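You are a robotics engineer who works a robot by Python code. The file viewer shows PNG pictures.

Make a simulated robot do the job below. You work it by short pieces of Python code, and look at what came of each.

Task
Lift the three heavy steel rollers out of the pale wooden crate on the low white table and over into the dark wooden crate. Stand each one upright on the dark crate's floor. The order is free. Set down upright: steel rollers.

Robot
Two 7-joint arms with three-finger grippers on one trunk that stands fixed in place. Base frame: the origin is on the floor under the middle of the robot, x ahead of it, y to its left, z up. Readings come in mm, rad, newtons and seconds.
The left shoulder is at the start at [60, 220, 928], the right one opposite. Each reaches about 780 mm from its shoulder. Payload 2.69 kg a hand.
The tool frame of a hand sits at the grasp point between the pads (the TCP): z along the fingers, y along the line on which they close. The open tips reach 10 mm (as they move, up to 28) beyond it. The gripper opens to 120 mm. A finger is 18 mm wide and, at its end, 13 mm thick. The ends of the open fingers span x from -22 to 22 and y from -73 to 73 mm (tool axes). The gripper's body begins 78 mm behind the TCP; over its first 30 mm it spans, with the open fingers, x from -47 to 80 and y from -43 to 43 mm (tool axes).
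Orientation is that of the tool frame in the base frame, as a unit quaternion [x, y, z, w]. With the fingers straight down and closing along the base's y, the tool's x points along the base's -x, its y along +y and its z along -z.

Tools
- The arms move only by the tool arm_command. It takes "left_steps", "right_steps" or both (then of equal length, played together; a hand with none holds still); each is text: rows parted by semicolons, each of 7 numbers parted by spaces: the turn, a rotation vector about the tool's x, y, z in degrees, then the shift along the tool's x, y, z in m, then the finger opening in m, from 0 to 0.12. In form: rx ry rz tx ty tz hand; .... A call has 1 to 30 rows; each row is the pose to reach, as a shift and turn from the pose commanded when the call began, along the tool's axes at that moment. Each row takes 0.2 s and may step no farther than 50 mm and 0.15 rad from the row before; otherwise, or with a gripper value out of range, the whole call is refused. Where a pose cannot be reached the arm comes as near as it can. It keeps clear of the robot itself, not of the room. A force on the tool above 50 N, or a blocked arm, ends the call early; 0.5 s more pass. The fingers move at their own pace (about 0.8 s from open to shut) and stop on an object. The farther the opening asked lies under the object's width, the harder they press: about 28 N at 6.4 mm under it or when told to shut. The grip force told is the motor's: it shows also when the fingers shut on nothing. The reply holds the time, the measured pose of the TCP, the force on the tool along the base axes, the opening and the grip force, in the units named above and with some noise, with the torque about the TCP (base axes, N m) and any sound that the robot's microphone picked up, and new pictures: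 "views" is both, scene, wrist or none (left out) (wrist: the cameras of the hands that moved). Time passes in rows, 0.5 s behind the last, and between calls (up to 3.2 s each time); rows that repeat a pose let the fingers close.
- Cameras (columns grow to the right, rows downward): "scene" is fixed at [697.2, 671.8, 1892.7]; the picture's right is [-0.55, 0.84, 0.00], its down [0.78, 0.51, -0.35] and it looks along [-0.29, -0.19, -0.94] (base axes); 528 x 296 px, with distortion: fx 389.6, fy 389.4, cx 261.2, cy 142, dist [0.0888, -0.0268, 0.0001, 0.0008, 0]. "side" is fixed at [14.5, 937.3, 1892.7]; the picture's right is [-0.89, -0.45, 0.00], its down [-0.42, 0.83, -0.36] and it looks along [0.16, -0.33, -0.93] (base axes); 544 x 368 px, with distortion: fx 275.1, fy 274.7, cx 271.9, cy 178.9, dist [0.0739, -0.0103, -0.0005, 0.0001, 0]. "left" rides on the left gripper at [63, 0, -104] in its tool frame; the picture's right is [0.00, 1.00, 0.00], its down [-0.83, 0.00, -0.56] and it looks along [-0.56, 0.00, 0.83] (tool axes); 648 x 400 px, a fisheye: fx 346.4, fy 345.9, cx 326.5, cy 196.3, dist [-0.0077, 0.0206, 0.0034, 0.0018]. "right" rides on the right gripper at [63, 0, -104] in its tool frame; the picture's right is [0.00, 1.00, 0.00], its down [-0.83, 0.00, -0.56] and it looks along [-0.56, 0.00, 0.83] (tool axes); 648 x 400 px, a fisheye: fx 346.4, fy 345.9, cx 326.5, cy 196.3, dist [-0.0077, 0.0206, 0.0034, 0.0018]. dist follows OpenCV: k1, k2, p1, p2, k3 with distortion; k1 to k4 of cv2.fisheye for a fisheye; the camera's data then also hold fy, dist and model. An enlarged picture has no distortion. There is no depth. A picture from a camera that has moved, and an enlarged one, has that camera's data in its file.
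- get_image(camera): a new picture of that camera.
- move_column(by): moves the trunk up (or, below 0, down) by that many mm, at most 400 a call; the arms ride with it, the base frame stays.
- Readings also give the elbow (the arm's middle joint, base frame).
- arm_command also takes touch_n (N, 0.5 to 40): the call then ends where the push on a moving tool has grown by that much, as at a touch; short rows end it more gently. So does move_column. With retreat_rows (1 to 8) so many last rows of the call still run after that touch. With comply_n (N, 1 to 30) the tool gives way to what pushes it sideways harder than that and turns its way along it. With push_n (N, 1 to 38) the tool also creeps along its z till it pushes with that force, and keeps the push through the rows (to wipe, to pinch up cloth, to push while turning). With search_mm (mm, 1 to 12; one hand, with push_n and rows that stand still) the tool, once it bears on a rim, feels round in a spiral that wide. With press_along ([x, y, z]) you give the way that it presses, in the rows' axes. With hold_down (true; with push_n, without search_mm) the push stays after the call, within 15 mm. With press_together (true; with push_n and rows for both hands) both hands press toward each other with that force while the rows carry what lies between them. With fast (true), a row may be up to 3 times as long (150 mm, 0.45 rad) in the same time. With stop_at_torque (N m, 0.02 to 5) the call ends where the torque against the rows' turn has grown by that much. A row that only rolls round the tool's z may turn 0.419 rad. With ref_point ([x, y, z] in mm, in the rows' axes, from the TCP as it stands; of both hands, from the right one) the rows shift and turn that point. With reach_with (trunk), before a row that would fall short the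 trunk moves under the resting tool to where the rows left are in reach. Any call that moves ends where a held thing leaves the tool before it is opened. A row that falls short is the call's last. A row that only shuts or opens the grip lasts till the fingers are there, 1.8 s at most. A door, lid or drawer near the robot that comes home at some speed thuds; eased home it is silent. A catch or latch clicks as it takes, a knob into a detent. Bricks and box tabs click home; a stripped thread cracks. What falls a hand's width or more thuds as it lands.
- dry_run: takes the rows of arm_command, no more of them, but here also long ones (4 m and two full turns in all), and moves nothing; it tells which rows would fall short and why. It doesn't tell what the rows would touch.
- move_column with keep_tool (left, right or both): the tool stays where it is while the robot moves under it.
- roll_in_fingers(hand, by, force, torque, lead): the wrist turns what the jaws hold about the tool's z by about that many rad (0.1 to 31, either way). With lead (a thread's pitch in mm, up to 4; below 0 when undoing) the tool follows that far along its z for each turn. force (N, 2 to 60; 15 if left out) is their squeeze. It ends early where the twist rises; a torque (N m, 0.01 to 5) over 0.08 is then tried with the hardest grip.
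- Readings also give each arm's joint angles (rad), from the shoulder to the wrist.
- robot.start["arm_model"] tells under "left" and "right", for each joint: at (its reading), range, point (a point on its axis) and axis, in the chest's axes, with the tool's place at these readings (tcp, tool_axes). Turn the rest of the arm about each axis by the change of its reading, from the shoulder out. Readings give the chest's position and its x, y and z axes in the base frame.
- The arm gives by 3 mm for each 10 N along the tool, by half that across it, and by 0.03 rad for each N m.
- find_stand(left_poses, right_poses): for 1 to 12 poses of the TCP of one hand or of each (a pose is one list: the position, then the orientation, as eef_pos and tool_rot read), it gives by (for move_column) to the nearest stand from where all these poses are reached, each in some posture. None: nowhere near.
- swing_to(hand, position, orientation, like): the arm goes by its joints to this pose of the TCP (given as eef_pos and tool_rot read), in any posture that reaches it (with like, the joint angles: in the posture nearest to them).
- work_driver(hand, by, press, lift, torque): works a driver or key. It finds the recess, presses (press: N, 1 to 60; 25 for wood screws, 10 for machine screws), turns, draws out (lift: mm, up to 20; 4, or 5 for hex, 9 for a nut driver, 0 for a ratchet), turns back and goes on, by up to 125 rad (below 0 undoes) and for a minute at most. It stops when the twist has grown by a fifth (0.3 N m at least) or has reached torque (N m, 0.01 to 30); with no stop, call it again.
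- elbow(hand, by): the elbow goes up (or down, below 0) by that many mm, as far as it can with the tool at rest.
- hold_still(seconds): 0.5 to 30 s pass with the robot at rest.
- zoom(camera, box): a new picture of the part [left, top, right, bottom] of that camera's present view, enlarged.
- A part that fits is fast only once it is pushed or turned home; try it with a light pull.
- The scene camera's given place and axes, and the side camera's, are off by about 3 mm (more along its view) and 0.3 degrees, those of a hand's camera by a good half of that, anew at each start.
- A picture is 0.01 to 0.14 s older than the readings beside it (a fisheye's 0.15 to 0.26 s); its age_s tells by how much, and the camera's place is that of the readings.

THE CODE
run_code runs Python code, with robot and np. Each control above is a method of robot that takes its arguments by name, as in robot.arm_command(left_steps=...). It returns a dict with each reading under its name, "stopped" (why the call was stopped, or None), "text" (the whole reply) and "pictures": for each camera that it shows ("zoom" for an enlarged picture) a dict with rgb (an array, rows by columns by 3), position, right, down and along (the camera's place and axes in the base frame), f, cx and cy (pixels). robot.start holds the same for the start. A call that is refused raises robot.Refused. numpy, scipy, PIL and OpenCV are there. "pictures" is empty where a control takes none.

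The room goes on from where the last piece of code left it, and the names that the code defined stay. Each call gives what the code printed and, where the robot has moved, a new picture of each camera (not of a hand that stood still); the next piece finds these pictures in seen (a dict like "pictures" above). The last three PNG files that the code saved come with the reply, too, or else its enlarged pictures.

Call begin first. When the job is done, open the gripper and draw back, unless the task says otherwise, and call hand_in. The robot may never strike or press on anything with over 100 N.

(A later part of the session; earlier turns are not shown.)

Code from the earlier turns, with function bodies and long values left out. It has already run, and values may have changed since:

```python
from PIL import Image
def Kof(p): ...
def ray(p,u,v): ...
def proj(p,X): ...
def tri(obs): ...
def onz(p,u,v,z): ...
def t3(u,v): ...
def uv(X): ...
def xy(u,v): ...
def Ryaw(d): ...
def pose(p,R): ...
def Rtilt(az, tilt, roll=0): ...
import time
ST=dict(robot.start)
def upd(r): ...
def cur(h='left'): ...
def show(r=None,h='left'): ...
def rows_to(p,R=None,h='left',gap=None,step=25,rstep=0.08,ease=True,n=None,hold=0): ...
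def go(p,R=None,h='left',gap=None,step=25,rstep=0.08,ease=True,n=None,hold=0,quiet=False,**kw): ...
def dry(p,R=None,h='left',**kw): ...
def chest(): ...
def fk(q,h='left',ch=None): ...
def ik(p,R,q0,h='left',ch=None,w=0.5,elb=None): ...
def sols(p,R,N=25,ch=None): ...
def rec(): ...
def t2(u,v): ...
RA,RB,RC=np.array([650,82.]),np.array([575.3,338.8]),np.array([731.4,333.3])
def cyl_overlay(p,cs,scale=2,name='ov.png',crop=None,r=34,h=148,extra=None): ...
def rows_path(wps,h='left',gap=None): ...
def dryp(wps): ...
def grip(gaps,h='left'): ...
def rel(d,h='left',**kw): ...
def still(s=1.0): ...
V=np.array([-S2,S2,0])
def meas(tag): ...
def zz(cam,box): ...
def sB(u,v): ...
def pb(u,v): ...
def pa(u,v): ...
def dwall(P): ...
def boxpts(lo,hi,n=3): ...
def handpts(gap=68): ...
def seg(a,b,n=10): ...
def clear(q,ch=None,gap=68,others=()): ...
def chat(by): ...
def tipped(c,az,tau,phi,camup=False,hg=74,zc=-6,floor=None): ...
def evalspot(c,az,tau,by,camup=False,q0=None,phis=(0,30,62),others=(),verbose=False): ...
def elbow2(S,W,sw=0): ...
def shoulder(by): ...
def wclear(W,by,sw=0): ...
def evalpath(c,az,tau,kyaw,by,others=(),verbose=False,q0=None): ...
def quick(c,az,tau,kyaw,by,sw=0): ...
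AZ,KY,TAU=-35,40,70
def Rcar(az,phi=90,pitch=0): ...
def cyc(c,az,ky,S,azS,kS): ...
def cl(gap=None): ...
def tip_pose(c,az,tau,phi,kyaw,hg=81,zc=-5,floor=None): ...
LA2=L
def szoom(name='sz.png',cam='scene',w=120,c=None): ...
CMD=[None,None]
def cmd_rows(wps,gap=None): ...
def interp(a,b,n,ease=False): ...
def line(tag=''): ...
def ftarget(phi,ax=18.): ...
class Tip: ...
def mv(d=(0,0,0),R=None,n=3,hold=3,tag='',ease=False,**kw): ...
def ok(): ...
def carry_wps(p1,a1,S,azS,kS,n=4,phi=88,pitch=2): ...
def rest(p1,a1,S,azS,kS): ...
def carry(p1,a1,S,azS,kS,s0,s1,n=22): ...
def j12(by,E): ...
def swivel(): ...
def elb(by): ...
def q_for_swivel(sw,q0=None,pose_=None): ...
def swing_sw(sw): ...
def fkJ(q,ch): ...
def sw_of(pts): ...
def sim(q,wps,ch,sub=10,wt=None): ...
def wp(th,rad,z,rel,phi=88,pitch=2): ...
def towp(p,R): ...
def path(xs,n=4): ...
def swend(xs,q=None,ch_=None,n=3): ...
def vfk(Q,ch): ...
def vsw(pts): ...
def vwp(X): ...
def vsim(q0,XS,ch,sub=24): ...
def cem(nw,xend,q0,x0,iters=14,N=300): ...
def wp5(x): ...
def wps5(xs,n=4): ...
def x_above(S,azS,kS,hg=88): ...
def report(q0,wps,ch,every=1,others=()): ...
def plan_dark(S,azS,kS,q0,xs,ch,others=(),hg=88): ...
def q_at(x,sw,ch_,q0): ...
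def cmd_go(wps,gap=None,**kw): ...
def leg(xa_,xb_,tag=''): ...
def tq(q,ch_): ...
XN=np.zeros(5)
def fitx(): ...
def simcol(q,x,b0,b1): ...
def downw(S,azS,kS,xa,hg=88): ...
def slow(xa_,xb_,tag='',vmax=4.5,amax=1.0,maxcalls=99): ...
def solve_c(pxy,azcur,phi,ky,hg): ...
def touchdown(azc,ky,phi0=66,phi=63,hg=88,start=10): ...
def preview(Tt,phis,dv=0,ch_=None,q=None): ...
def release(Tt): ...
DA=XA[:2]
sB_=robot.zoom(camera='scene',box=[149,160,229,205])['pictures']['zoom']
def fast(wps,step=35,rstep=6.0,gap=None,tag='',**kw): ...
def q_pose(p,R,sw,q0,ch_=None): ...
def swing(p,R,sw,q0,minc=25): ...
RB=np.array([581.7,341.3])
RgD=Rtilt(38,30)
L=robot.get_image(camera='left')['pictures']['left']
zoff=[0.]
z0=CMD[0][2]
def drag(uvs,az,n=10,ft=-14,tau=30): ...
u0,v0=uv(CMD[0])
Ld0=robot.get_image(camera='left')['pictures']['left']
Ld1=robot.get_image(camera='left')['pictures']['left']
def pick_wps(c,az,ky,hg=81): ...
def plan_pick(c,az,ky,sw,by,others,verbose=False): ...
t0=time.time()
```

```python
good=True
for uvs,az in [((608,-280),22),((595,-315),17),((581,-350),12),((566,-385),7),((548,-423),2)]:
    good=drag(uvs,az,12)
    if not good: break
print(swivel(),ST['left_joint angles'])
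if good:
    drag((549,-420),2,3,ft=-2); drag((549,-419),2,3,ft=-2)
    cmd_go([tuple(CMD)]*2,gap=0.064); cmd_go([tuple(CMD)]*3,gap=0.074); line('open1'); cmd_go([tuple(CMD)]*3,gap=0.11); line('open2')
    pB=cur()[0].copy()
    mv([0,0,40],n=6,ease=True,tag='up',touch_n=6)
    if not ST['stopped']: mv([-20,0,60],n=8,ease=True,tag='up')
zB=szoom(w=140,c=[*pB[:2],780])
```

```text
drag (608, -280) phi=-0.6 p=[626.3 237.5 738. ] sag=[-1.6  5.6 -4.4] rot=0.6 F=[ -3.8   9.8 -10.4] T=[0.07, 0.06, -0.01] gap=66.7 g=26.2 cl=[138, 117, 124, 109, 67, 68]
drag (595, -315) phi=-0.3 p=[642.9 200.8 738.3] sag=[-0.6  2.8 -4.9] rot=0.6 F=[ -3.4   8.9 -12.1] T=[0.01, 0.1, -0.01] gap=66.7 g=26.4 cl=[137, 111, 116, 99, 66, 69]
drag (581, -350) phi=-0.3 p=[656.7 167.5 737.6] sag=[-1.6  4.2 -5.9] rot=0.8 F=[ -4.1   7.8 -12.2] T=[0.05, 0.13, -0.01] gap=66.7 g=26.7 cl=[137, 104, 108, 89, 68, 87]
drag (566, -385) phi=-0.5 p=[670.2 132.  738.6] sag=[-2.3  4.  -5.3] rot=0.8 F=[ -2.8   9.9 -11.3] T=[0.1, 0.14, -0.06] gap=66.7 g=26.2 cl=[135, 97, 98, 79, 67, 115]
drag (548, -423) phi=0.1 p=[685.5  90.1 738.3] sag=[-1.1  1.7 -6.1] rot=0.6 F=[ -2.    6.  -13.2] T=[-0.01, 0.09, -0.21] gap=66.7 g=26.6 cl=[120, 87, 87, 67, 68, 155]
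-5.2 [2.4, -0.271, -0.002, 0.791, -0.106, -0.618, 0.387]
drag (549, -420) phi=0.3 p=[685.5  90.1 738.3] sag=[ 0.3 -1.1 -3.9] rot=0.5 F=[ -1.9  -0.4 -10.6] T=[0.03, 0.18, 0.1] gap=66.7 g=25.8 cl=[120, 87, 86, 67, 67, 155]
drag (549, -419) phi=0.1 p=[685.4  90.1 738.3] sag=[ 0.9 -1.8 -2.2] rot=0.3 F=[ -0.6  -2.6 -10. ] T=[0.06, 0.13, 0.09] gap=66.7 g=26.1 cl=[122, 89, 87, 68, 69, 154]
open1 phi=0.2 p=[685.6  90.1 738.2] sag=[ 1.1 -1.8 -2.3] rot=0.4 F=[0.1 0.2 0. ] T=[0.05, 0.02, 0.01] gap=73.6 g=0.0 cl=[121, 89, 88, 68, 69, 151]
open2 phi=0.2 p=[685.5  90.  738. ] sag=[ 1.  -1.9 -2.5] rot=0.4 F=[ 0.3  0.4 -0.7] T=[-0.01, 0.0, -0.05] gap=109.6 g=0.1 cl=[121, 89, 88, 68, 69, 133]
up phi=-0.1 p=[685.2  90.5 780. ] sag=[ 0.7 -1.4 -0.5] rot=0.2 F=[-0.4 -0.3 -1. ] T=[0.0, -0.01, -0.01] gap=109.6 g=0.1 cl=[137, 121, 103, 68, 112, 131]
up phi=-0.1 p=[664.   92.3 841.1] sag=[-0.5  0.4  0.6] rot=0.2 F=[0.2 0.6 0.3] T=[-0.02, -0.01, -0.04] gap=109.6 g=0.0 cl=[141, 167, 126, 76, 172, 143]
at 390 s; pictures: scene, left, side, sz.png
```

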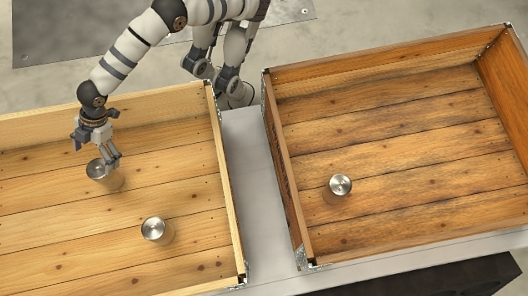

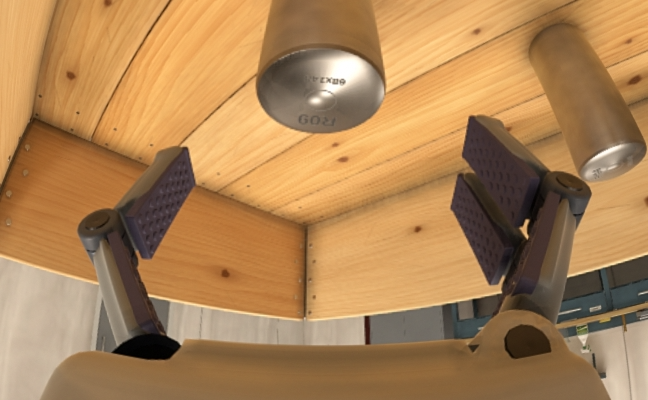

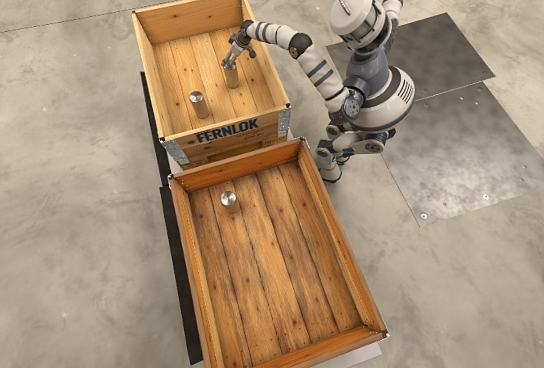

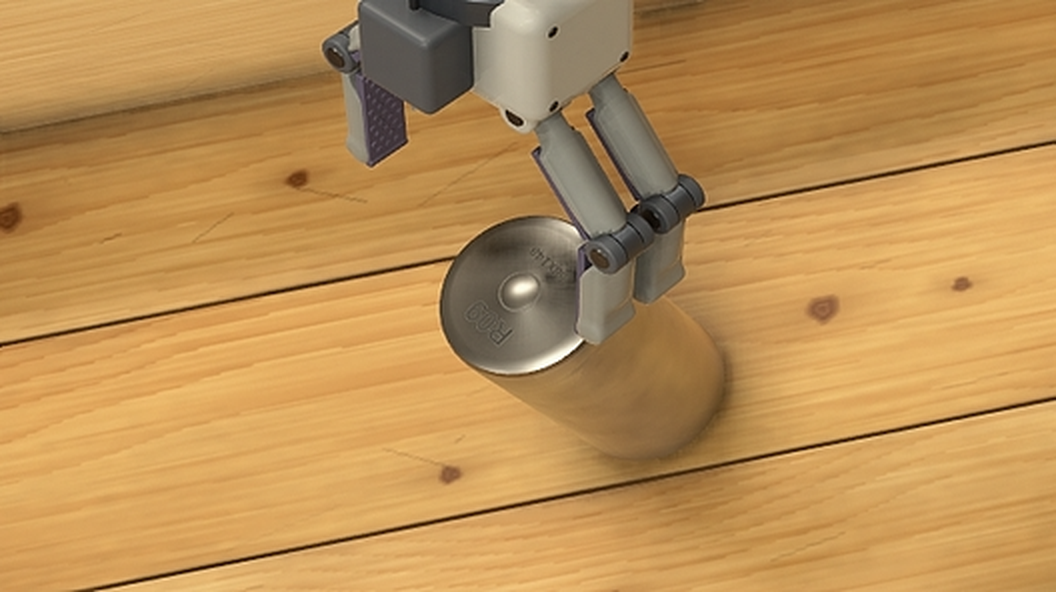

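```python
L=robot.get_image(camera='left')['pictures']['left']
XB,e=tri([(zB,*t2(519,293)),(L,322,99)]); print(XB,uv(XB),e)
RB=XB[:2]+[0.5,0.3]; OTH=[DA,RB,RC]
AZ,KY=-35,45
p,R=tip_pose(RB,AZ,TAU,0,KY)
mv([0,0,25],n=4,ease=True,gap=0.12)
if swing(p+[0,0,160],R,-19,[2.7,-0.2,-0.3,1.4,-0.5,0.7,0.4]):
    OTH=[DA,RC]
    qq=report(ST['left_joint angles'],[(p,R)]+pick_wps(RB,AZ,KY),chest(),others=[RC])
```

```text
[684.3  91.1 785.5] [ 548.3 -419.4] [1.2, 1.2]
 phi=-0.1 p=[664.6  91.5 865.7] sag=[ 0.1 -0.4  0.2] rot=0.2 F=[ 0.4 -0.1 -0.7] T=[-0.02, 0.03, 0.0] gap=119.4 g=0.0 cl=[141, 191, 146, 91, 198, 60]
like [2.69, -0.23, -0.24, 1.41, -0.95, 0.82, 0.93] 0.0
[60, 59, 65, 74, 84, 85, 80, 76, 74, 76, 69]
swing phi=-0.1 p=[688.5  88.6 875. ] sag=[-0.4  0.  -1. ] rot=0.1 F=[0.1 0.1 0.9] T=[0.0, 0.01, -0.02] gap=119.4 g=0.0 cl=[141, 135, 138, 104, 192, 69]
    sw -17.0 [2.704, -0.206, -0.218, 1.408, -0.969, 0.801, 0.911] [303.7, 166.5, 1106.3] [-330.0, 108.0] None
   [2.28, -0.17, -0.22, 1.21, -0.74, 0.87, 0.62] sw -15.5 [688.9  88.6 716. ] [94, 45, 104, 114, 33, 147]
   [2.3, -0.11, -0.1, 1.23, -0.55, 0.76, 0.8] sw -7.5 [706.7 114.1 721.6] [97, 49, 98, 113, 34, 118]
   [2.29, -0.04, 0.01, 1.27, -0.31, 0.8, 0.88] sw 0.3 [708.2 145.1 717.3] [94, 45, 89, 107, 25, 98]
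   [2.25, 0.02, 0.09, 1.3, -0.21, 0.89, 0.95] sw 5.5 [702.9 162.1 710. ] [86, 39, 81, 104, 15, 92]
   [2.21, 0.06, 0.14, 1.3, -0.18, 0.97, 1.02] sw 9.6 [697.5 173.1 702.6] [77, 26, 76, 104, 6, 85]
   [2.24, 0.1, 0.18, 1.34, -0.23, 1.01, 1.1] sw 12.5 [697.5 173.1 722.6] [84, 24, 78, 104, 27, 90]
   [2.31, 0.21, 0.29, 1.42, -0.34, 1.1, 1.34] sw 20.9 [697.5 173.1 782.6] [104, 25, 80, 107, 92, 106]
   [2.72, 0.25, 0.29, 1.62, -0.24, 0.89, 1.29] sw 22.1 [697.5 173.1 930. ] [133, 103, 108, 126, 240, 143]
at 394 s; pictures: scene, left, side
```

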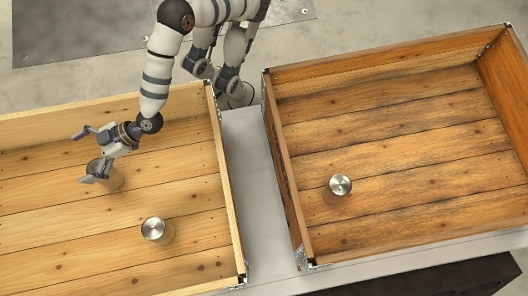

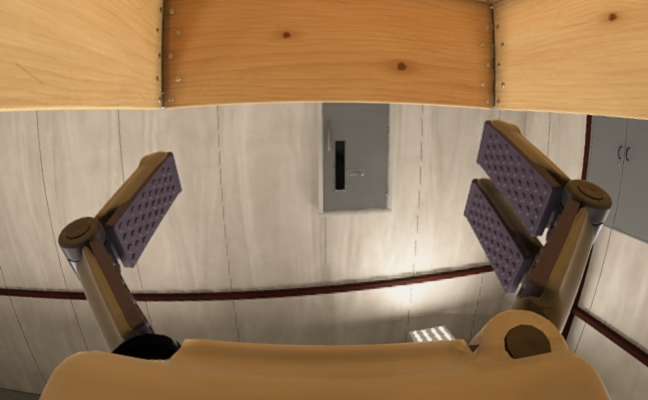

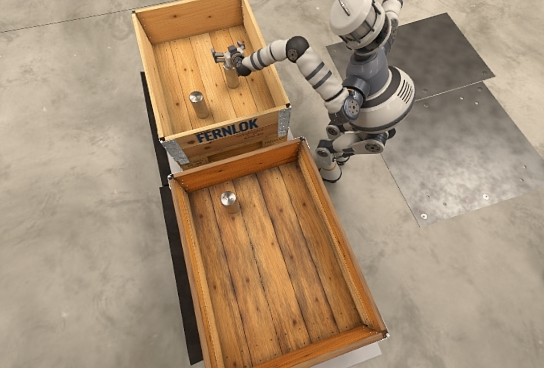

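```python
OTH=[DA,RB,RC]
swing(p+[0,0,150],R,-29,ST['left_joint angles'])
OTH=[DA,RC]
qq=report(ST['left_joint angles'],[(p,R)]+pick_wps(RB,AZ,KY),chest(),others=[RC])
if min(min(list(clear(q,gap=120).values())[:4]) for q in qq)>20:
    fast([(p+[0,0,105],R)],step=15,tag='dn')
    fast([(p+[0,0,40],R)],step=10,tag='dn',touch_n=5) and fast([(p,R)],step=10,tag='dn',touch_n=5)
    L=robot.get_image(camera='left')['pictures']['left']
    Image.fromarray(np.vstack([LA2['rgb'][:200],L['rgb'][:200]])).resize((1296,800),Image.LANCZOS).save('cmp.png')
```

```text
like [2.64, -0.33, -0.39, 1.4, -0.87, 0.92, 1.01] 0.0
[69, 68, 66, 65, 64, 64, 63, 62, 61, 61, 61]
swing phi=0.0 p=[689.3  90.3 865.5] sag=[ 0.4  1.7 -0.5] rot=0.1 F=[ 0.   0.5 -0.8] T=[-0.02, 0.02, 0.0] gap=119.4 g=0.1 cl=[140, 127, 135, 102, 183, 61]
    sw -24.8 [2.655, -0.286, -0.332, 1.403, -0.897, 0.88, 0.962] [303.5, 148.9, 1094.5] [-330.0, 108.0] None
   [2.26, -0.24, -0.33, 1.21, -0.68, 0.92, 0.69] sw -22.5 [688.9  88.6 716. ] [93, 39, 104, 114, 33, 147]
   [2.29, -0.18, -0.2, 1.23, -0.51, 0.8, 0.88] sw -14.4 [706.7 114.1 721.6] [97, 44, 98, 113, 34, 118]
   [2.28, -0.1, -0.08, 1.28, -0.28, 0.83, 0.97] sw -6.3 [708.2 145.1 717.3] [94, 40, 89, 107, 25, 98]
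   [2.25, -0.05, -0.01, 1.3, -0.18, 0.91, 1.04] sw -1.2 [702.9 162.1 710. ] [87, 35, 81, 104, 15, 92]
   [2.21, -0.01, 0.05, 1.31, -0.14, 0.99, 1.1] sw 2.9 [697.5 173.1 702.6] [78, 31, 76, 104, 6, 85]
   [2.25, 0.03, 0.09, 1.34, -0.19, 1.03, 1.19] sw 5.7 [697.5 173.1 722.6] [86, 32, 78, 104, 27, 90]
   [2.33, 0.14, 0.2, 1.42, -0.29, 1.13, 1.42] sw 14.0 [697.5 173.1 782.6] [105, 32, 80, 107, 92, 106]
   [2.74, 0.17, 0.2, 1.63, -0.23, 0.92, 1.41] sw 14.8 [697.5 173.1 930. ] [136, 104, 108, 126, 240, 143]
dn phi=0.0 p=[688.5  89.8 821. ] sag=[-0.4  1.2  0. ] rot=0.1 F=[-1.  -1.2  0.2] T=[0.01, 0.02, 0.04] gap=119.4 g=0.1 cl=[137, 101, 115, 97, 137, 128]
    sw -16.1 [2.569, -0.195, -0.211, 1.379, -0.862, 0.834, 0.771] [318.6, 167.2, 1068.7] [-330.0, 108.0]
dn phi=0.0 p=[689.6  87.7 755.4] sag=[ 0.7 -0.9 -0.6] rot=0.2 F=[ 0.3 -0.3 -1.1] T=[-0.03, 0.01, 0.02] gap=119.4 g=0.1 cl=[117, 66, 106, 98, 72, 125]
    sw -15.2 [2.396, -0.178, -0.209, 1.29, -0.777, 0.862, 0.66] [335.3, 172.0, 1024.2] [-330.0, 108.0]
dn phi=0.0 p=[689.4  88.1 715.9] sag=[ 0.5 -0.5 -0.1] rot=0.1 F=[-0.3 -0.2 -0.8] T=[0.0, 0.0, -0.01] gap=119.4 g=0.1 cl=[95, 47, 105, 98, 32, 125]
    sw -14.5 [2.279, -0.164, -0.208, 1.206, -0.74, 0.869, 0.609] [342.8, 176.3, 992.2] [-330.0, 108.0]
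at 401 s; pictures: scene, left, side, cmp.png
```

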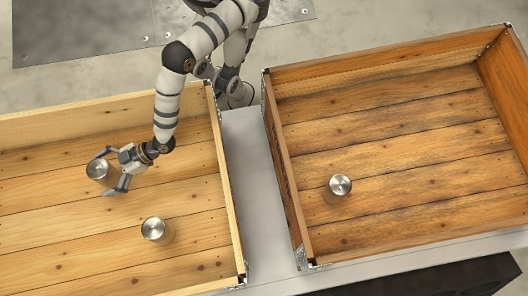

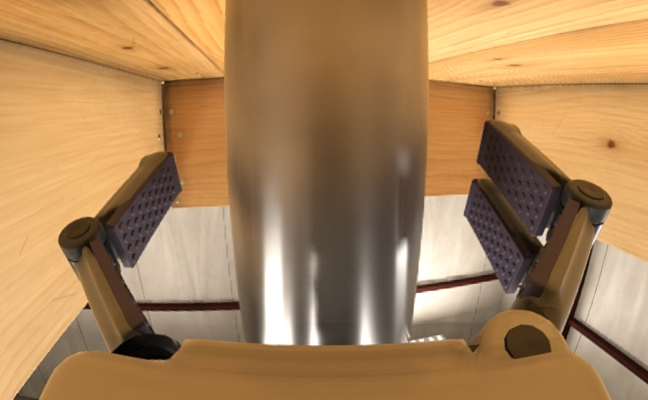

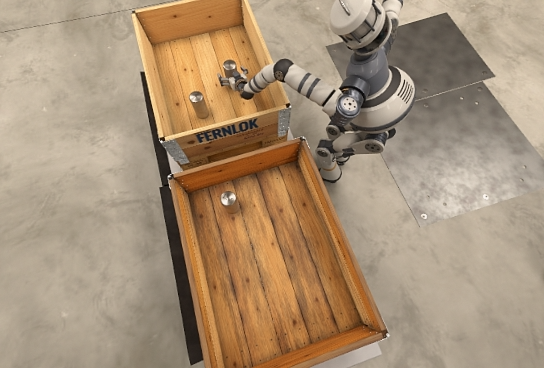

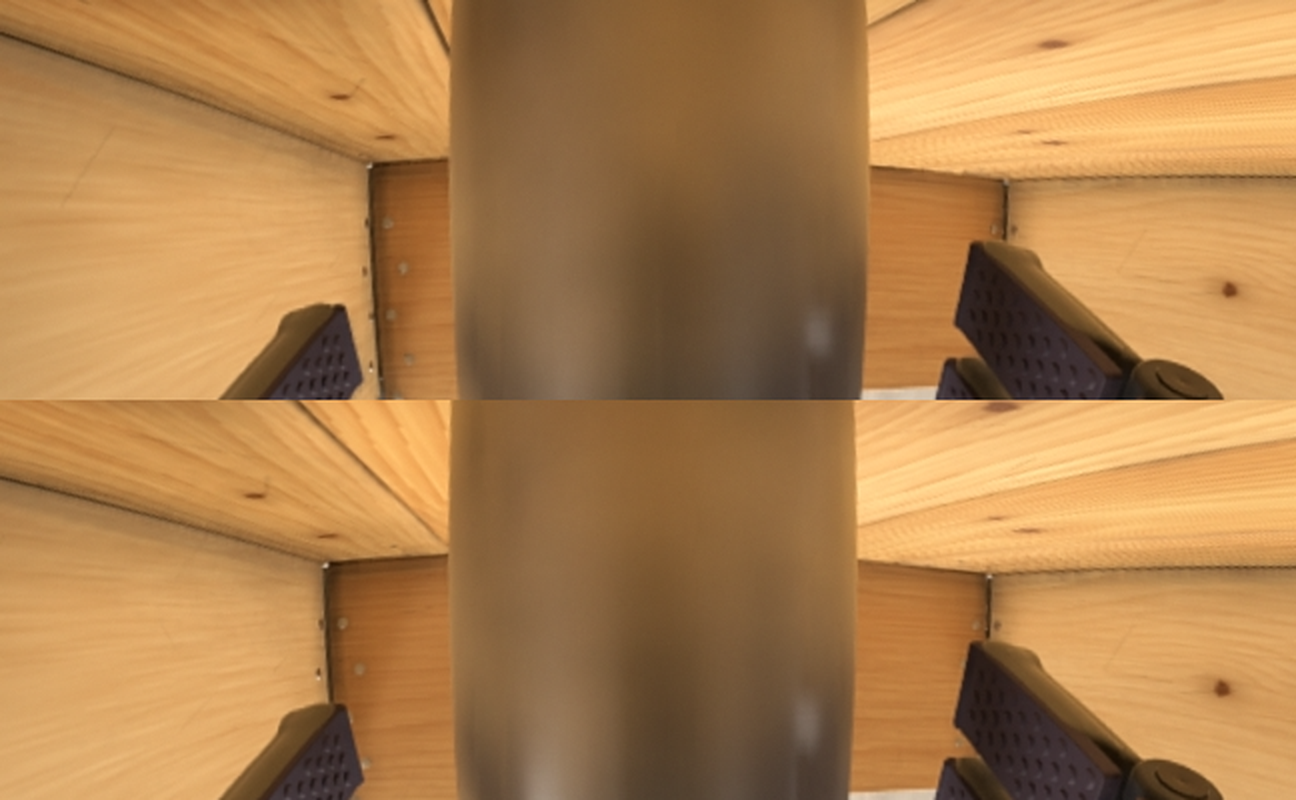

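```python
f=np.array([np.cos(np.radians(AZ)),np.sin(np.radians(AZ)),0])
mv(3*f,n=2,hold=1)
RB=RB+3*f[:2]
grip([0.1,0.085,0.075,0.069,0.062,0.05,0,0,0])
T=Tip(RB,AZ,KY); T.off=CMD[0]-T.nom(0)[0]
for ph in [0,0,3,6,10,15,20,25,30,35,40,44,48,52]:
    if not T.step(ph,ft=ftarget(ph,17)): break
print(swivel(),ST['left_joint angles'],ST['trunk travel left (down, up)'])
szoom(w=160);
```

```text
phi=0.0 p=[691.3  87.5 716.1] sag=[-0.1  0.6  0.1] rot=0.1 F=[-0.6 -0.2 -0.1] T=[0.0, 0.01, -0.01] gap=119.4 g=0.1 cl=[94, 47, 106, 98, 32, 126]
t=404.7 stop=None p=[691.6  87.4 716.1] uv=[ 550.8 -427.2] z=[0.77, -0.539, -0.342] y=[0.574, 0.819, 0.002]
   F=[1.6, 0.6, -0.5] T=[0.11, -0.01, -0.06] gap=66.3 grip=27.4 q=[2.276, -0.166, -0.208, 1.19, -0.747, 0.857, 0.62] elb=[345.7, 178.1, 989.9] chest=[38.2, 0.1, 966.8] trav=[-330.0, 108.0]
   >> ["left joints allow a turn about the tool's z of: [1.222, -6.283]", 'stops so far: 3, the hardest at 55 N']
[0 off=[0.1 0.  2.5]] phi=-0.0 p=[691.6  87.4 716.2] sag=[ 0.1  0.5 -2.3] rot=0.2 F=[-2.  -0.3 -6.3] T=[0.01, 0.02, -0.02] gap=66.3 g=27.5 cl=[94, 47, 106, 115, 33, 146]
[0 off=[-0.   0.   4.1]] phi=-0.0 p=[691.6  87.3 716.3] sag=[ 0.2  0.4 -3.8] rot=0.2 F=[ -0.1   1.8 -14.4] T=[0.2, -0.23, 0.25] gap=66.3 g=27.6 cl=[94, 47, 106, 115, 32, 146]
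[3 off=[-0.   0.1  4.5]] phi=2.1 p=[694.9  88.8 717.4] sag=[-0.  -1.2 -4.5] rot=1.0 F=[ -3.   -0.4 -16.5] T=[0.42, -0.24, 0.06] gap=66.3 g=27.9 cl=[95, 46, 102, 113, 33, 146]
[6 off=[-0.2  0.1  4.6]] phi=5.5 p=[698.   93.4 718.7] sag=[-0.   0.  -4.6] rot=0.6 F=[ -1.3  -1.7 -16. ] T=[0.35, -0.13, 0.05] gap=66.3 g=27.0 cl=[95, 49, 104, 114, 33, 140]
[10 off=[-0.3  0.   4.8]] phi=9.4 p=[703.8  99.4 721.1] sag=[ 2.   1.2 -3.7] rot=0.7 F=[  0.6  -0.5 -19.1] T=[0.33, -0.2, 0.0] gap=66.3 g=27.0 cl=[96, 49, 102, 113, 34, 133]
[15 off=[-0.3 -0.   4.5]] phi=14.5 p=[707.2 105.1 723.3] sag=[ 1.3  0.1 -2.4] rot=0.6 F=[  0.6   0.  -17.3] T=[0.33, -0.29, 0.01] gap=66.3 g=27.3 cl=[96, 51, 102, 115, 33, 125]
[20 off=[-0.3 -0.   4.6]] phi=19.4 p=[709.9 114.  723.4] sag=[ 1.   1.7 -2.9] rot=0.6 F=[  2.1   2.4 -21.1] T=[0.39, -0.25, -0.04] gap=66.3 g=26.4 cl=[97, 51, 100, 115, 34, 118]
[25 off=[-0.1  0.1  4.3]] phi=24.5 p=[711.4 121.8 722.8] sag=[ 0.5  1.6 -3. ] rot=0.5 F=[  1.8   3.  -20.4] T=[0.25, -0.21, -0.02] gap=66.3 g=27.4 cl=[99, 52, 99, 115, 36, 109]
[30 off=[0.  0.3 4.2]] phi=29.5 p=[713.  130.4 722.1] sag=[ 1.1  2.2 -2.8] rot=0.5 F=[  2.1   4.1 -20.8] T=[0.27, -0.21, 0.0] gap=66.3 g=26.9 cl=[98, 51, 96, 113, 36, 103]
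[35 off=[0.2 0.6 4.2]] phi=34.8 p=[712.5 138.9 720.3] sag=[ 0.6  2.5 -3.2] rot=0.3 F=[  2.1   5.8 -21.8] T=[0.27, -0.21, 0.0] gap=66.3 g=26.7 cl=[97, 51, 95, 112, 33, 97]
[40 off=[0.3 1.  4.2]] phi=39.8 p=[711.4 146.5 718.8] sag=[ 0.4  2.1 -2.7] rot=0.3 F=[  1.    4.  -19.3] T=[0.08, -0.19, -0.03] gap=66.3 g=26.7 cl=[95, 50, 93, 111, 28, 94]
[44 off=[0.4 1.3 4.9]] phi=44.0 p=[710.  152.7 715.5] sag=[ 0.4  2.1 -4.6] rot=0.4 F=[  1.4   5.3 -24.2] T=[0.1, -0.21, -0.01] gap=66.2 g=26.6 cl=[93, 48, 90, 110, 25, 93]
[48 off=[0.5 1.7 5.1]] phi=47.9 p=[708.2 158.7 713. ] sag=[ 0.3  2.  -4.9] rot=0.4 F=[  0.4   5.5 -23.4] T=[0.05, -0.16, -0.02] gap=66.2 g=26.8 cl=[91, 44, 88, 109, 21, 92]
[52 off=[0.5 2.1 5.7]] phi=52.1 p=[706.7 165.9 710.1] sag=[ 0.8  3.4 -5.6] rot=0.3 F=[  1.8   3.8 -26.9] T=[-0.06, -0.26, 0.05] gap=66.2 g=26.6 cl=[88, 39, 86, 109, 17, 89]
6.8 [2.25, 0.033, 0.103, 1.293, -0.225, 0.876, 0.935] [-330.0, 108.0]
at 423 s; pictures: scene, left, side, sz.png
```

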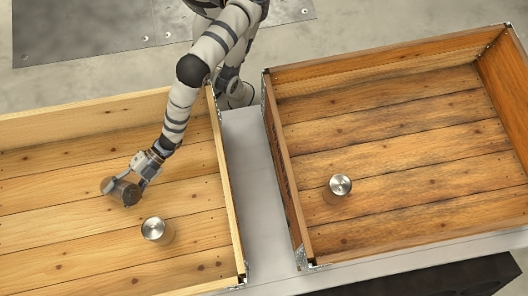

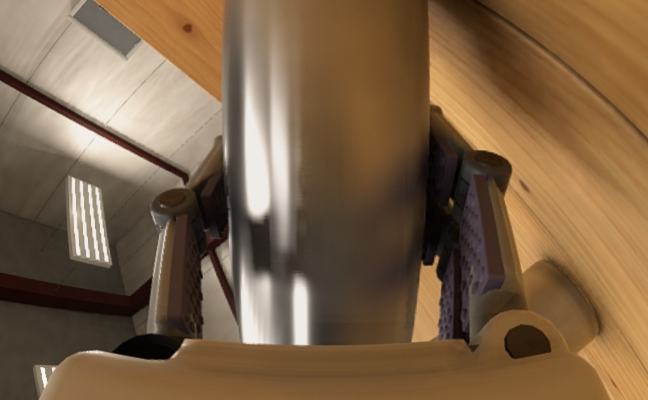

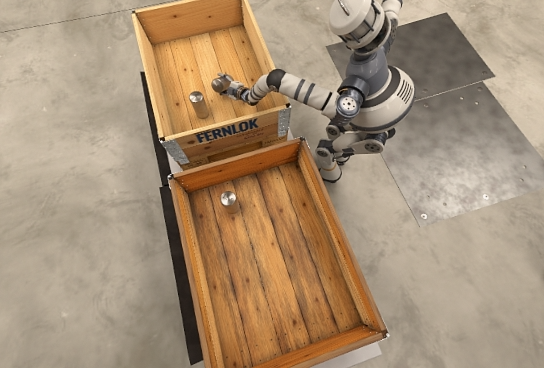

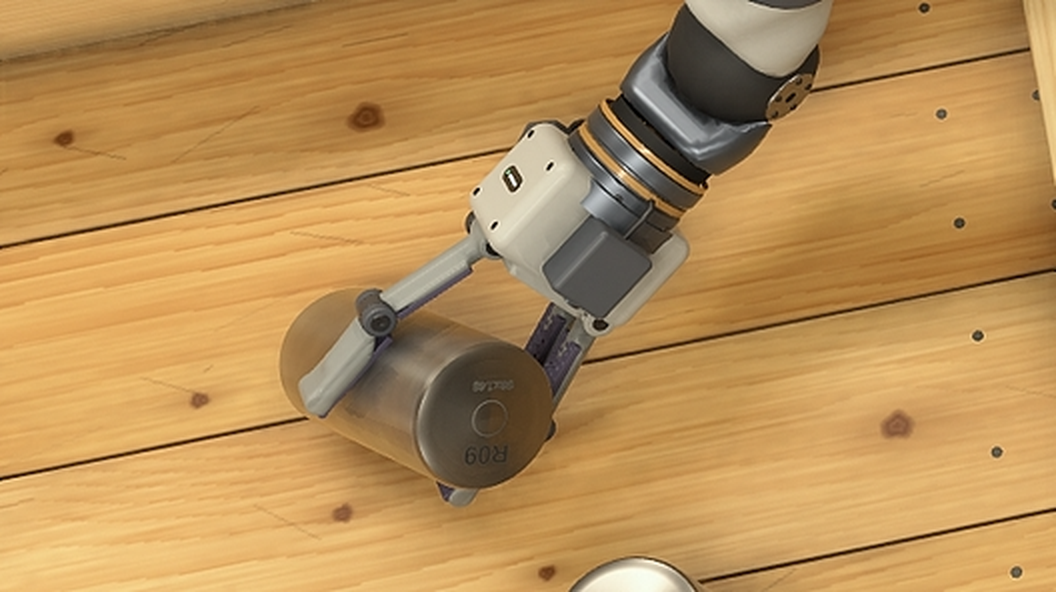

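```python
def liftoff(T,dv=0):
    for ph in [55,58,61]:
        if not T.step(ph,ft=ftarget(ph,19.5)): return None
    a1=T.az+T.ky*np.sin(np.radians(61))/np.sin(np.radians(62))
    mv([0,0,3],tag='up3')
    if not ST['stopped']: mv([0,0,4],Rcar(a1,63),tag='up7')
    if ok(): mv(np.array([0,0,6])-V*dv*.3,Rcar(a1,68),n=8,ease=True,tag='up13')
    if ok(): mv(np.array([0,0,25])-V*dv*.4,Rcar(a1,78,1),n=14,ease=True,tag='a')
    if ok(): mv(np.array([0,0,35])-V*dv*.3,Rcar(a1,88,2),n=16,ease=True,tag='b')
    print(swivel(),ST['left_joint angles'],ST['trunk travel left (down, up)'])
    return a1
az1=liftoff(T,dv=8)
szoom(w=140);
```

```text
[55 off=[0.6 2.3 6.8]] phi=54.9 p=[703.5 167.7 708.4] sag=[-0.8  1.1 -6.1] rot=0.5 F=[  0.1   4.6 -31.6] T=[0.1, -0.16, 0.03] gap=66.2 g=26.5 cl=[85, 35, 84, 109, 12, 87]
[58 off=[0.6 2.7 7.5]] phi=57.6 p=[702.5 172.4 705. ] sag=[ 0.1  1.8 -7.8] rot=0.7 F=[ -0.5   2.8 -34.9] T=[0.17, -0.12, -0.03] gap=66.2 g=27.0 cl=[82, 32, 82, 108, 10, 85]
[61 off=[0.6 2.9 8.3]] phi=60.4 p=[699.4 174.4 702. ] sag=[-1.1  0.1 -8.9] rot=1.0 F=[ -1.    1.1 -34.6] T=[0.09, -0.17, -0.04] gap=66.2 g=26.6 cl=[79, 28, 81, 108, 8, 83]
up3 phi=60.2 p=[699.6 174.  702.5] sag=[ -0.9  -0.3 -11.4] rot=1.1 F=[ -0.6   0.2 -39.8] T=[0.26, -0.18, 0.02] gap=65.6 g=26.3 cl=[80, 30, 79, 107, 7, 85]
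up7 phi=62.0 p=[699.2 175.2 706.6] sag=[ -1.3   0.9 -11.3] rot=1.2 F=[ -0.2   0.  -41.7] T=[0.41, -0.14, 0.02] gap=65.6 g=26.0 cl=[81, 28, 79, 106, 10, 86]
up13 phi=67.6 p=[701.2 172.  713.4] sag=[ -1.   -0.6 -10.5] rot=1.2 F=[ -0.2   0.9 -40.9] T=[0.43, -0.14, 0.02] gap=65.6 g=26.1 cl=[82, 27, 80, 107, 19, 91]
a phi=77.6 p=[704.7 170.2 739.9] sag=[ 0.2 -0.1 -9. ] rot=1.2 F=[ -0.3   0.4 -41.2] T=[0.45, -0.13, 0.01] gap=65.6 g=26.8 cl=[87, 25, 83, 108, 48, 102]
b phi=87.5 p=[706.4 167.6 774.6] sag=[ 0.2 -1.  -9.3] rot=1.1 F=[  0.3  -1.  -41.5] T=[0.5, -0.13, 0.04] gap=65.6 g=26.6 cl=[97, 29, 83, 109, 86, 105]
22.4 [2.281, 0.206, 0.321, 1.377, -0.335, 1.061, 1.321] [-330.0, 108.0]
at 439 s; pictures: scene, left, side, sz.png
```

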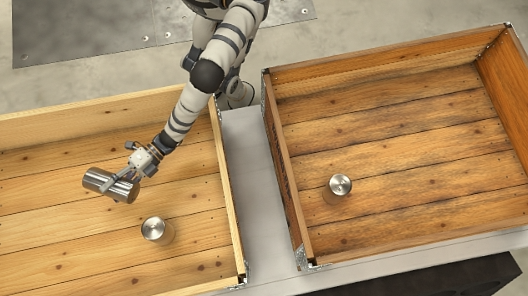

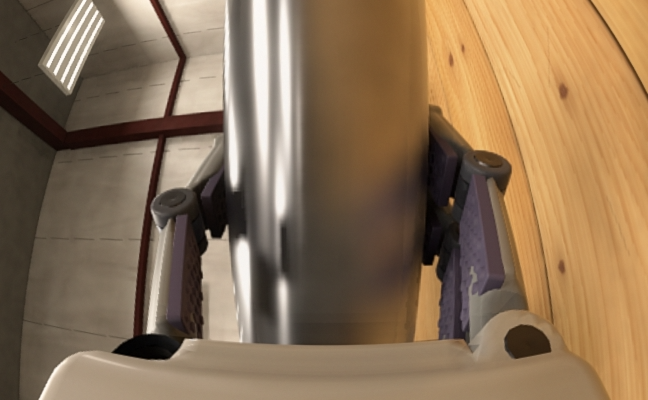

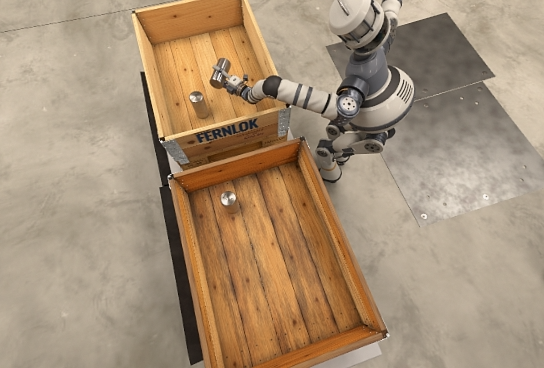

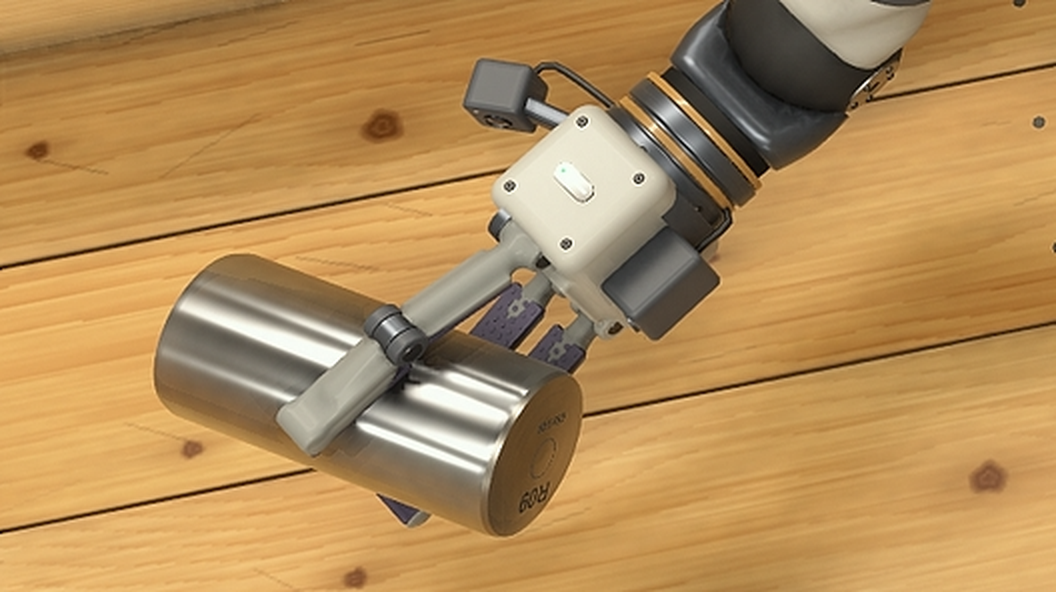

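```python
xn,e=fitx(); print(xn,e); XN[:]=xn
x1=np.array([xn[0],xn[1]-25,875,xn[3]+8,88]); x2=np.array([xn[0]+3,380,935,10,88]); x3=np.array([58,378,938,-5,88])
a=sim(ST['left_joint angles'],wps5([xn,x1],3),chest(),sub=6); print([(q.round(2).tolist(),sw_of(fkJ(q,chest())[2]),list(clear(q,others=[RC]).values())) for q in a])
q=simcol(a[-1],x1,30,105); print(q.round(2).tolist(),sw_of(fkJ(q,chat(105))[2]),clear(q,chat(105)))
b=report(q,wps5([x1,x2],2)+wps5([x2,x3],5)+wps5([x3,[68,380,938,-5,88]],2),chat(105),others=[RC,DA])
```

```text
[ -1.5 436.  779.3  -8.9  88. ] 3.197442310920451e-12
[([2.41, 0.24, 0.32, 1.51, -0.27, 1.09, 1.27], 23.1, [114, 42, 78, 110, 126, 99]), ([2.51, 0.26, 0.32, 1.61, -0.19, 1.09, 1.22], 23.5, [121, 54, 73, 111, 158, 89]), ([2.62, 0.27, 0.31, 1.69, -0.12, 1.09, 1.17], 23.8, [127, 67, 73, 113, 189, 90])]
[2.11, 0.2, 0.3, 1.38, -0.17, 1.08, 1.26] 21.1 {'upper': 187, 'fore': 68, 'neck': 73, 'hand': 113, 'floor': 189}
   [2.23, 0.25, 0.29, 1.53, -0.05, 1.14, 1.19] sw 21.6 [668.8 237.2 909.6] [197, 71, 74, 115, 219, 87]
   [2.34, 0.29, 0.27, 1.66, 0.07, 1.19, 1.13] sw 22.2 [649.4 273.5 939.6] [205, 78, 81, 99, 249, 110]
   [2.39, 0.44, 0.16, 1.66, 0.03, 1.18, 1.16] sw 21.2 [631.2 378.4 940.2] [204, 54, 57, 58, 250, 112]
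   [2.45, 0.59, 0.03, 1.67, -0.01, 1.17, 1.18] sw 20.7 [594.2 478.3 940.8] [203, 58, 59, 49, 251, 175]
   [2.55, 0.73, -0.12, 1.69, -0.05, 1.17, 1.2] sw 20.4 [539.9 569.9 941.4] [203, 70, 73, 62, 251, 192]
   [2.69, 0.86, -0.32, 1.71, -0.08, 1.17, 1.23] sw 19.7 [469.9 650.1 942. ] [205, 55, 58, 48, 252, 130]
   [2.86, 0.93, -0.59, 1.73, -0.11, 1.17, 1.3] sw 16.2 [386.7 716.2 942.6] [207, 78, 81, 72, 252, 106]
   [2.92, 0.94, -0.72, 1.74, -0.09, 1.18, 1.34] sw 13.2 [342.6 744.2 942.6] [208, 100, 103, 88, 252, 104]
   [2.97, 0.94, -0.84, 1.74, -0.07, 1.19, 1.4] sw 9.3 [296.2 768.3 942.6] [209, 124, 127, 115, 252, 105]
at 439 s; pictures: none, as the robot has not moved
```

```python
def col(total,stepmm=15):
    n=int(np.ceil(abs(total)/stepmm))
    for i in range(n):
        r=upd(robot.move_column(by=total/n,keep_tool='left'))
        if r['stopped']: CMD[:]=cur()
        line('col'); print('    sw',swivel(),ST['left_joint angles'],ST['left_elbow'],ST['trunk travel left (down, up)'],ST['stopped'])
        if not ok(): return False
    return True
good=slow(xn,x1,'lift',vmax=3.5,amax=0.8) and col(75) and slow(XN.copy(),x2,'lift',vmax=3.5,amax=0.8)
```

```text
>> ['stops so far: 4, the hardest at 55 N', 'stopped in row 9 (left hand): the force on the tool passed its limit at 53 N (the readings are from after the stop); the commanded pose is now the measured one']
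lift phi=87.2 p=[699.1 171.6 775. ] sag=[0. 0. 0.] rot=0.0 F=[  2.7   1.7 -42.1] T=[0.46, -0.1, 0.02] gap=65.6 g=27.1 cl=[105, 28, 79, 107, 85, 106]
    sw 22.2 [2.314, 0.216, 0.312, 1.44, -0.309, 1.072, 1.302] [338.6, 273.4, 999.6] [-329.0, 109.0]
HALT
at 441 s; hardest force stop 53 N; pictures: scene, left, side
```

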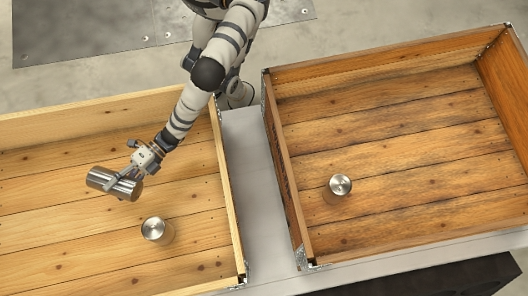

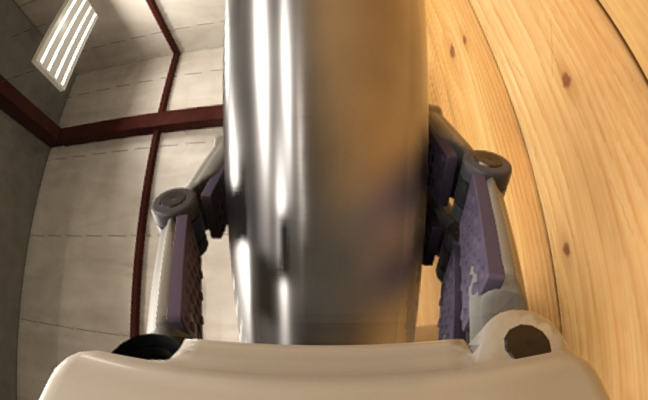

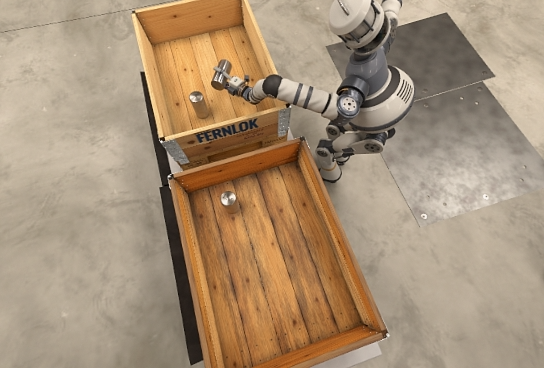

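```python
def resume():
    r=upd(robot.hold_still(seconds=1.0)); line('still')
    xn,e=fitx(); XN[:]=xn; print('   x',xn,round(e,1))
    p,R=wp5(xn)
    if e>2: mv(p-CMD[0],R,n=8,ease=True,tag='trim')
    return ok()
good=resume() and slow(XN.copy(),x1,'lift',vmax=3.5,amax=0.8) and col(75) and slow(XN.copy(),x2,'lift',vmax=3.5,amax=0.8)
```

```text
still phi=87.2 p=[698.4 172.8 777. ] sag=[-0.7  1.2  2. ] rot=0.3 F=[  0.    0.1 -41.3] T=[0.46, -0.11, -0.04] gap=65.6 g=26.2 cl=[107, 30, 80, 107, 87, 108]
   x [ -1.6 428.3 771.4  -8.   87.2] 12.2
trim phi=86.8 p=[698.6 172.9 776.6] sag=[-0.5  1.3  1.6] rot=0.5 F=[ -0.8  -0.2 -41.1] T=[0.46, -0.12, 0.01] gap=65.6 g=26.2 cl=[101, 26, 80, 107, 87, 107]
lift phi=87.0 p=[692.4 186.8 831.1] sag=[0.1 1.2 3.8] rot=0.3 F=[ -0.3  -0.1 -42.4] T=[0.5, -0.11, 0.02] gap=65.6 g=26.1 cl=[117, 46, 74, 109, 141, 91]
    sw 23.5 [2.464, 0.25, 0.318, 1.578, -0.22, 1.101, 1.227] [326.2, 283.1, 1043.6] [-329.0, 109.0]
lift phi=87.4 p=[685.3 201.4 883.3] sag=[0.7 1.6 3.7] rot=0.5 F=[ -0.3  -0.1 -41.4] T=[0.49, -0.06, 0.0] gap=65.6 g=26.6 cl=[126, 69, 76, 114, 194, 92]
    sw 24.3 [2.627, 0.279, 0.318, 1.691, -0.117, 1.068, 1.166] [306.1, 291.8, 1088.7] [-329.0, 109.0]
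col phi=87.4 p=[684.  201.  882.4] sag=[-0.6  1.2  2.8] rot=0.5 F=[ -0.6   1.1 -40.7] T=[0.46, -0.05, 0.0] gap=65.6 g=26.4 cl=[137, 68, 75, 114, 193, 91]
    sw 23.2 [2.566, 0.262, 0.304, 1.667, -0.124, 1.086, 1.19] [309.0, 287.9, 1090.0] [-344.0, 94.0] None
col phi=87.4 p=[684.3 201.2 882.6] sag=[-0.3  1.4  3. ] rot=0.6 F=[ -1.3   0.  -43. ] T=[0.5, -0.11, 0.0] gap=65.6 g=26.2 cl=[153, 69, 75, 113, 194, 91]
    sw 22.8 [2.457, 0.25, 0.304, 1.611, -0.141, 1.094, 1.21] [312.1, 283.7, 1094.0] [-359.0, 79.0] None
col phi=87.3 p=[684.1 200.  880.9] sag=[-0.5  0.2  1.3] rot=0.5 F=[  0.6   0.1 -42.2] T=[0.45, -0.06, 0.02] gap=65.6 g=26.4 cl=[164, 68, 73, 112, 192, 90]
    sw 22.2 [2.37, 0.236, 0.3, 1.567, -0.15, 1.107, 1.223] [314.7, 280.3, 1096.6] [-374.0, 64.0] None
col phi=87.3 p=[683.2 202.2 881.3] sag=[-1.4  2.4  1.7] rot=0.5 F=[  0.2   0.2 -42. ] T=[0.47, -0.08, -0.01] gap=65.6 g=26.9 cl=[175, 69, 75, 114, 192, 90]
    sw 21.6 [2.267, 0.222, 0.297, 1.503, -0.161, 1.103, 1.243] [317.1, 277.0, 1095.4] [-389.0, 49.0] None
col phi=87.4 p=[683.9 201.3 878.9] sag=[-0.7  1.5 -0.7] rot=0.6 F=[  0.3   0.3 -42.5] T=[0.53, -0.13, 0.02] gap=65.6 g=26.7 cl=[187, 68, 74, 113, 190, 89]
    sw 20.9 [2.135, 0.201, 0.295, 1.414, -0.171, 1.089, 1.265] [313.2, 268.5, 1095.9] [-404.0, 34.0] None
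lift phi=87.3 p=[667.8 237.9 911.9] sag=[-1.   0.7  2.3] rot=0.4 F=[  0.   -0.1 -41.8] T=[0.46, 0.02, 0.01] gap=65.6 g=25.9 cl=[197, 70, 73, 113, 222, 90]
    sw 21.7 [2.251, 0.253, 0.283, 1.559, -0.058, 1.148, 1.192] [298.1, 285.2, 1124.9] [-404.0, 34.0]
lift phi=87.2 p=[647.9 274.3 940.8] sag=[-1.5  0.8  1.2] rot=0.2 F=[  0.1  -0.6 -41.3] T=[0.49, 0.08, 0.01] gap=65.6 g=26.3 cl=[204, 79, 82, 99, 252, 113]
    sw 22.4 [2.368, 0.298, 0.265, 1.686, 0.061, 1.201, 1.124] [285.7, 299.8, 1159.1] [-404.0, 34.0]
at 469 s; pictures: scene, right, left, side
```

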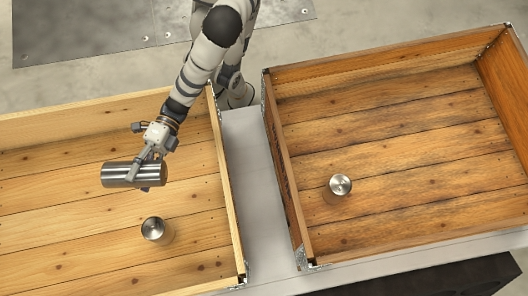

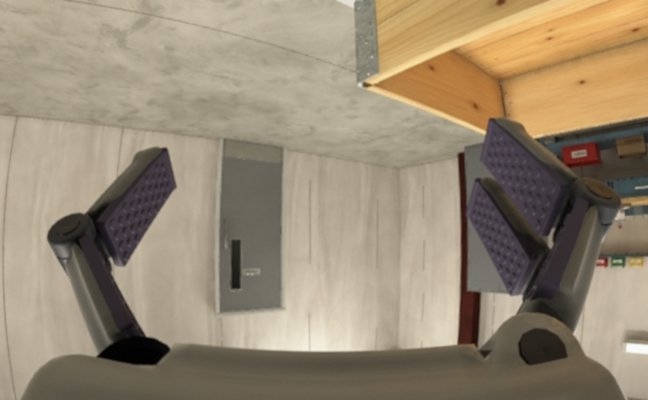

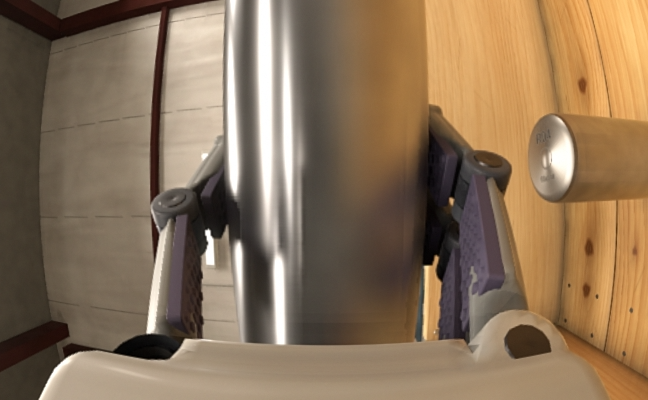

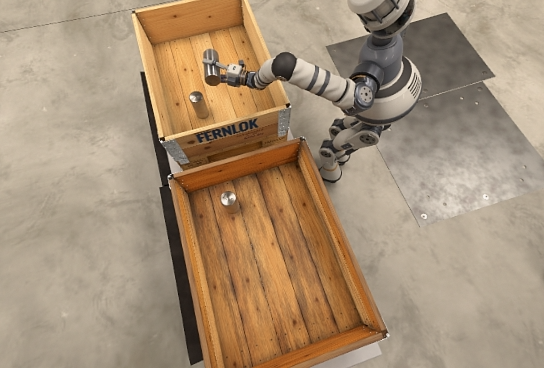

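```python
x4=np.array([70,378,940,2,88.])
good=slow(XN.copy(),x3,'c',vmax=5,amax=1.0) and slow(XN.copy(),x4,'c',vmax=3.5,amax=0.8)
```

```text
c phi=87.4 p=[629.1 380.  940.1] sag=[-2.1  1.6 -0.1] rot=0.5 F=[ -1.3  -0.6 -40.5] T=[0.49, 0.11, -0.01] gap=65.6 g=26.4 cl=[201, 55, 58, 57, 251, 113]
    sw 22.3 [2.41, 0.461, 0.159, 1.691, 0.017, 1.183, 1.145] [267.5, 345.5, 1160.4] [-404.0, 34.0]
c phi=87.4 p=[592.4 479.5 941.9] sag=[-1.8  1.2  1.1] rot=0.3 F=[  0.7   0.6 -41.2] T=[0.45, 0.2, 0.0] gap=65.6 g=27.0 cl=[204, 61, 60, 51, 253, 179]
    sw 21.3 [2.44, 0.602, 0.035, 1.682, -0.019, 1.176, 1.18] [238.0, 383.8, 1159.7] [-404.0, 34.0]
c phi=87.9 p=[536.5 571.9 948.7] sag=[-3.4  2.   7.3] rot=0.8 F=[  0.   -0.4 -41.4] T=[0.45, 0.27, -0.05] gap=65.6 g=26.5 cl=[206, 76, 79, 69, 261, 194]
    sw 22.4 [2.578, 0.754, -0.122, 1.719, -0.051, 1.162, 1.178] [199.3, 420.5, 1166.2] [-409.0, 29.0]
c phi=87.9 p=[467.4 650.7 948.1] sag=[-2.5  0.6  6.1] rot=0.9 F=[  0.   -0.4 -42.4] T=[0.4, 0.33, -0.01] gap=65.6 g=26.4 cl=[207, 64, 67, 56, 260, 135]
    sw 21.0 [2.735, 0.866, -0.344, 1.738, -0.093, 1.155, 1.215] [161.4, 445.7, 1168.0] [-409.0, 29.0]
c phi=88.3 p=[383.  715.9 948.8] sag=[-3.7 -0.3  6.2] rot=1.2 F=[  0.3   0.5 -41.4] T=[0.36, 0.35, 0.01] gap=65.6 g=26.6 cl=[209, 86, 89, 78, 259, 112]
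    sw 0.6 [2.717, 0.747, -0.668, 1.765, -0.03, 1.178, 1.543] [173.6, 429.2, 1184.9] [-409.0, 29.0]
c phi=88.2 p=[316.7 755.7 947.1] sag=[-4.5  0.8  3.5] rot=1.2 F=[ -0.4  -0.8 -42.2] T=[0.28, 0.41, -0.02] gap=65.6 g=26.6 cl=[209, 112, 115, 105, 259, 111]
    sw -6.1 [2.717, 0.747, -0.805, 1.777, 0.068, 1.182, 1.618] [171.8, 433.6, 1185.1] [-409.0, 29.0]
c phi=88.3 p=[247.1 785.6 947.5] sag=[-4.1  1.2  2.9] rot=1.3 F=[  0.3  -0.1 -40.9] T=[0.19, 0.46, 0.05] gap=65.6 g=26.4 cl=[209, 139, 142, 145, 259, 122]
    sw -14.3 [2.667, 0.742, -0.923, 1.784, 0.18, 1.166, 1.717] [176.6, 434.7, 1181.3] [-409.0, 29.0]
at 515 s; pictures: scene, left, side
```

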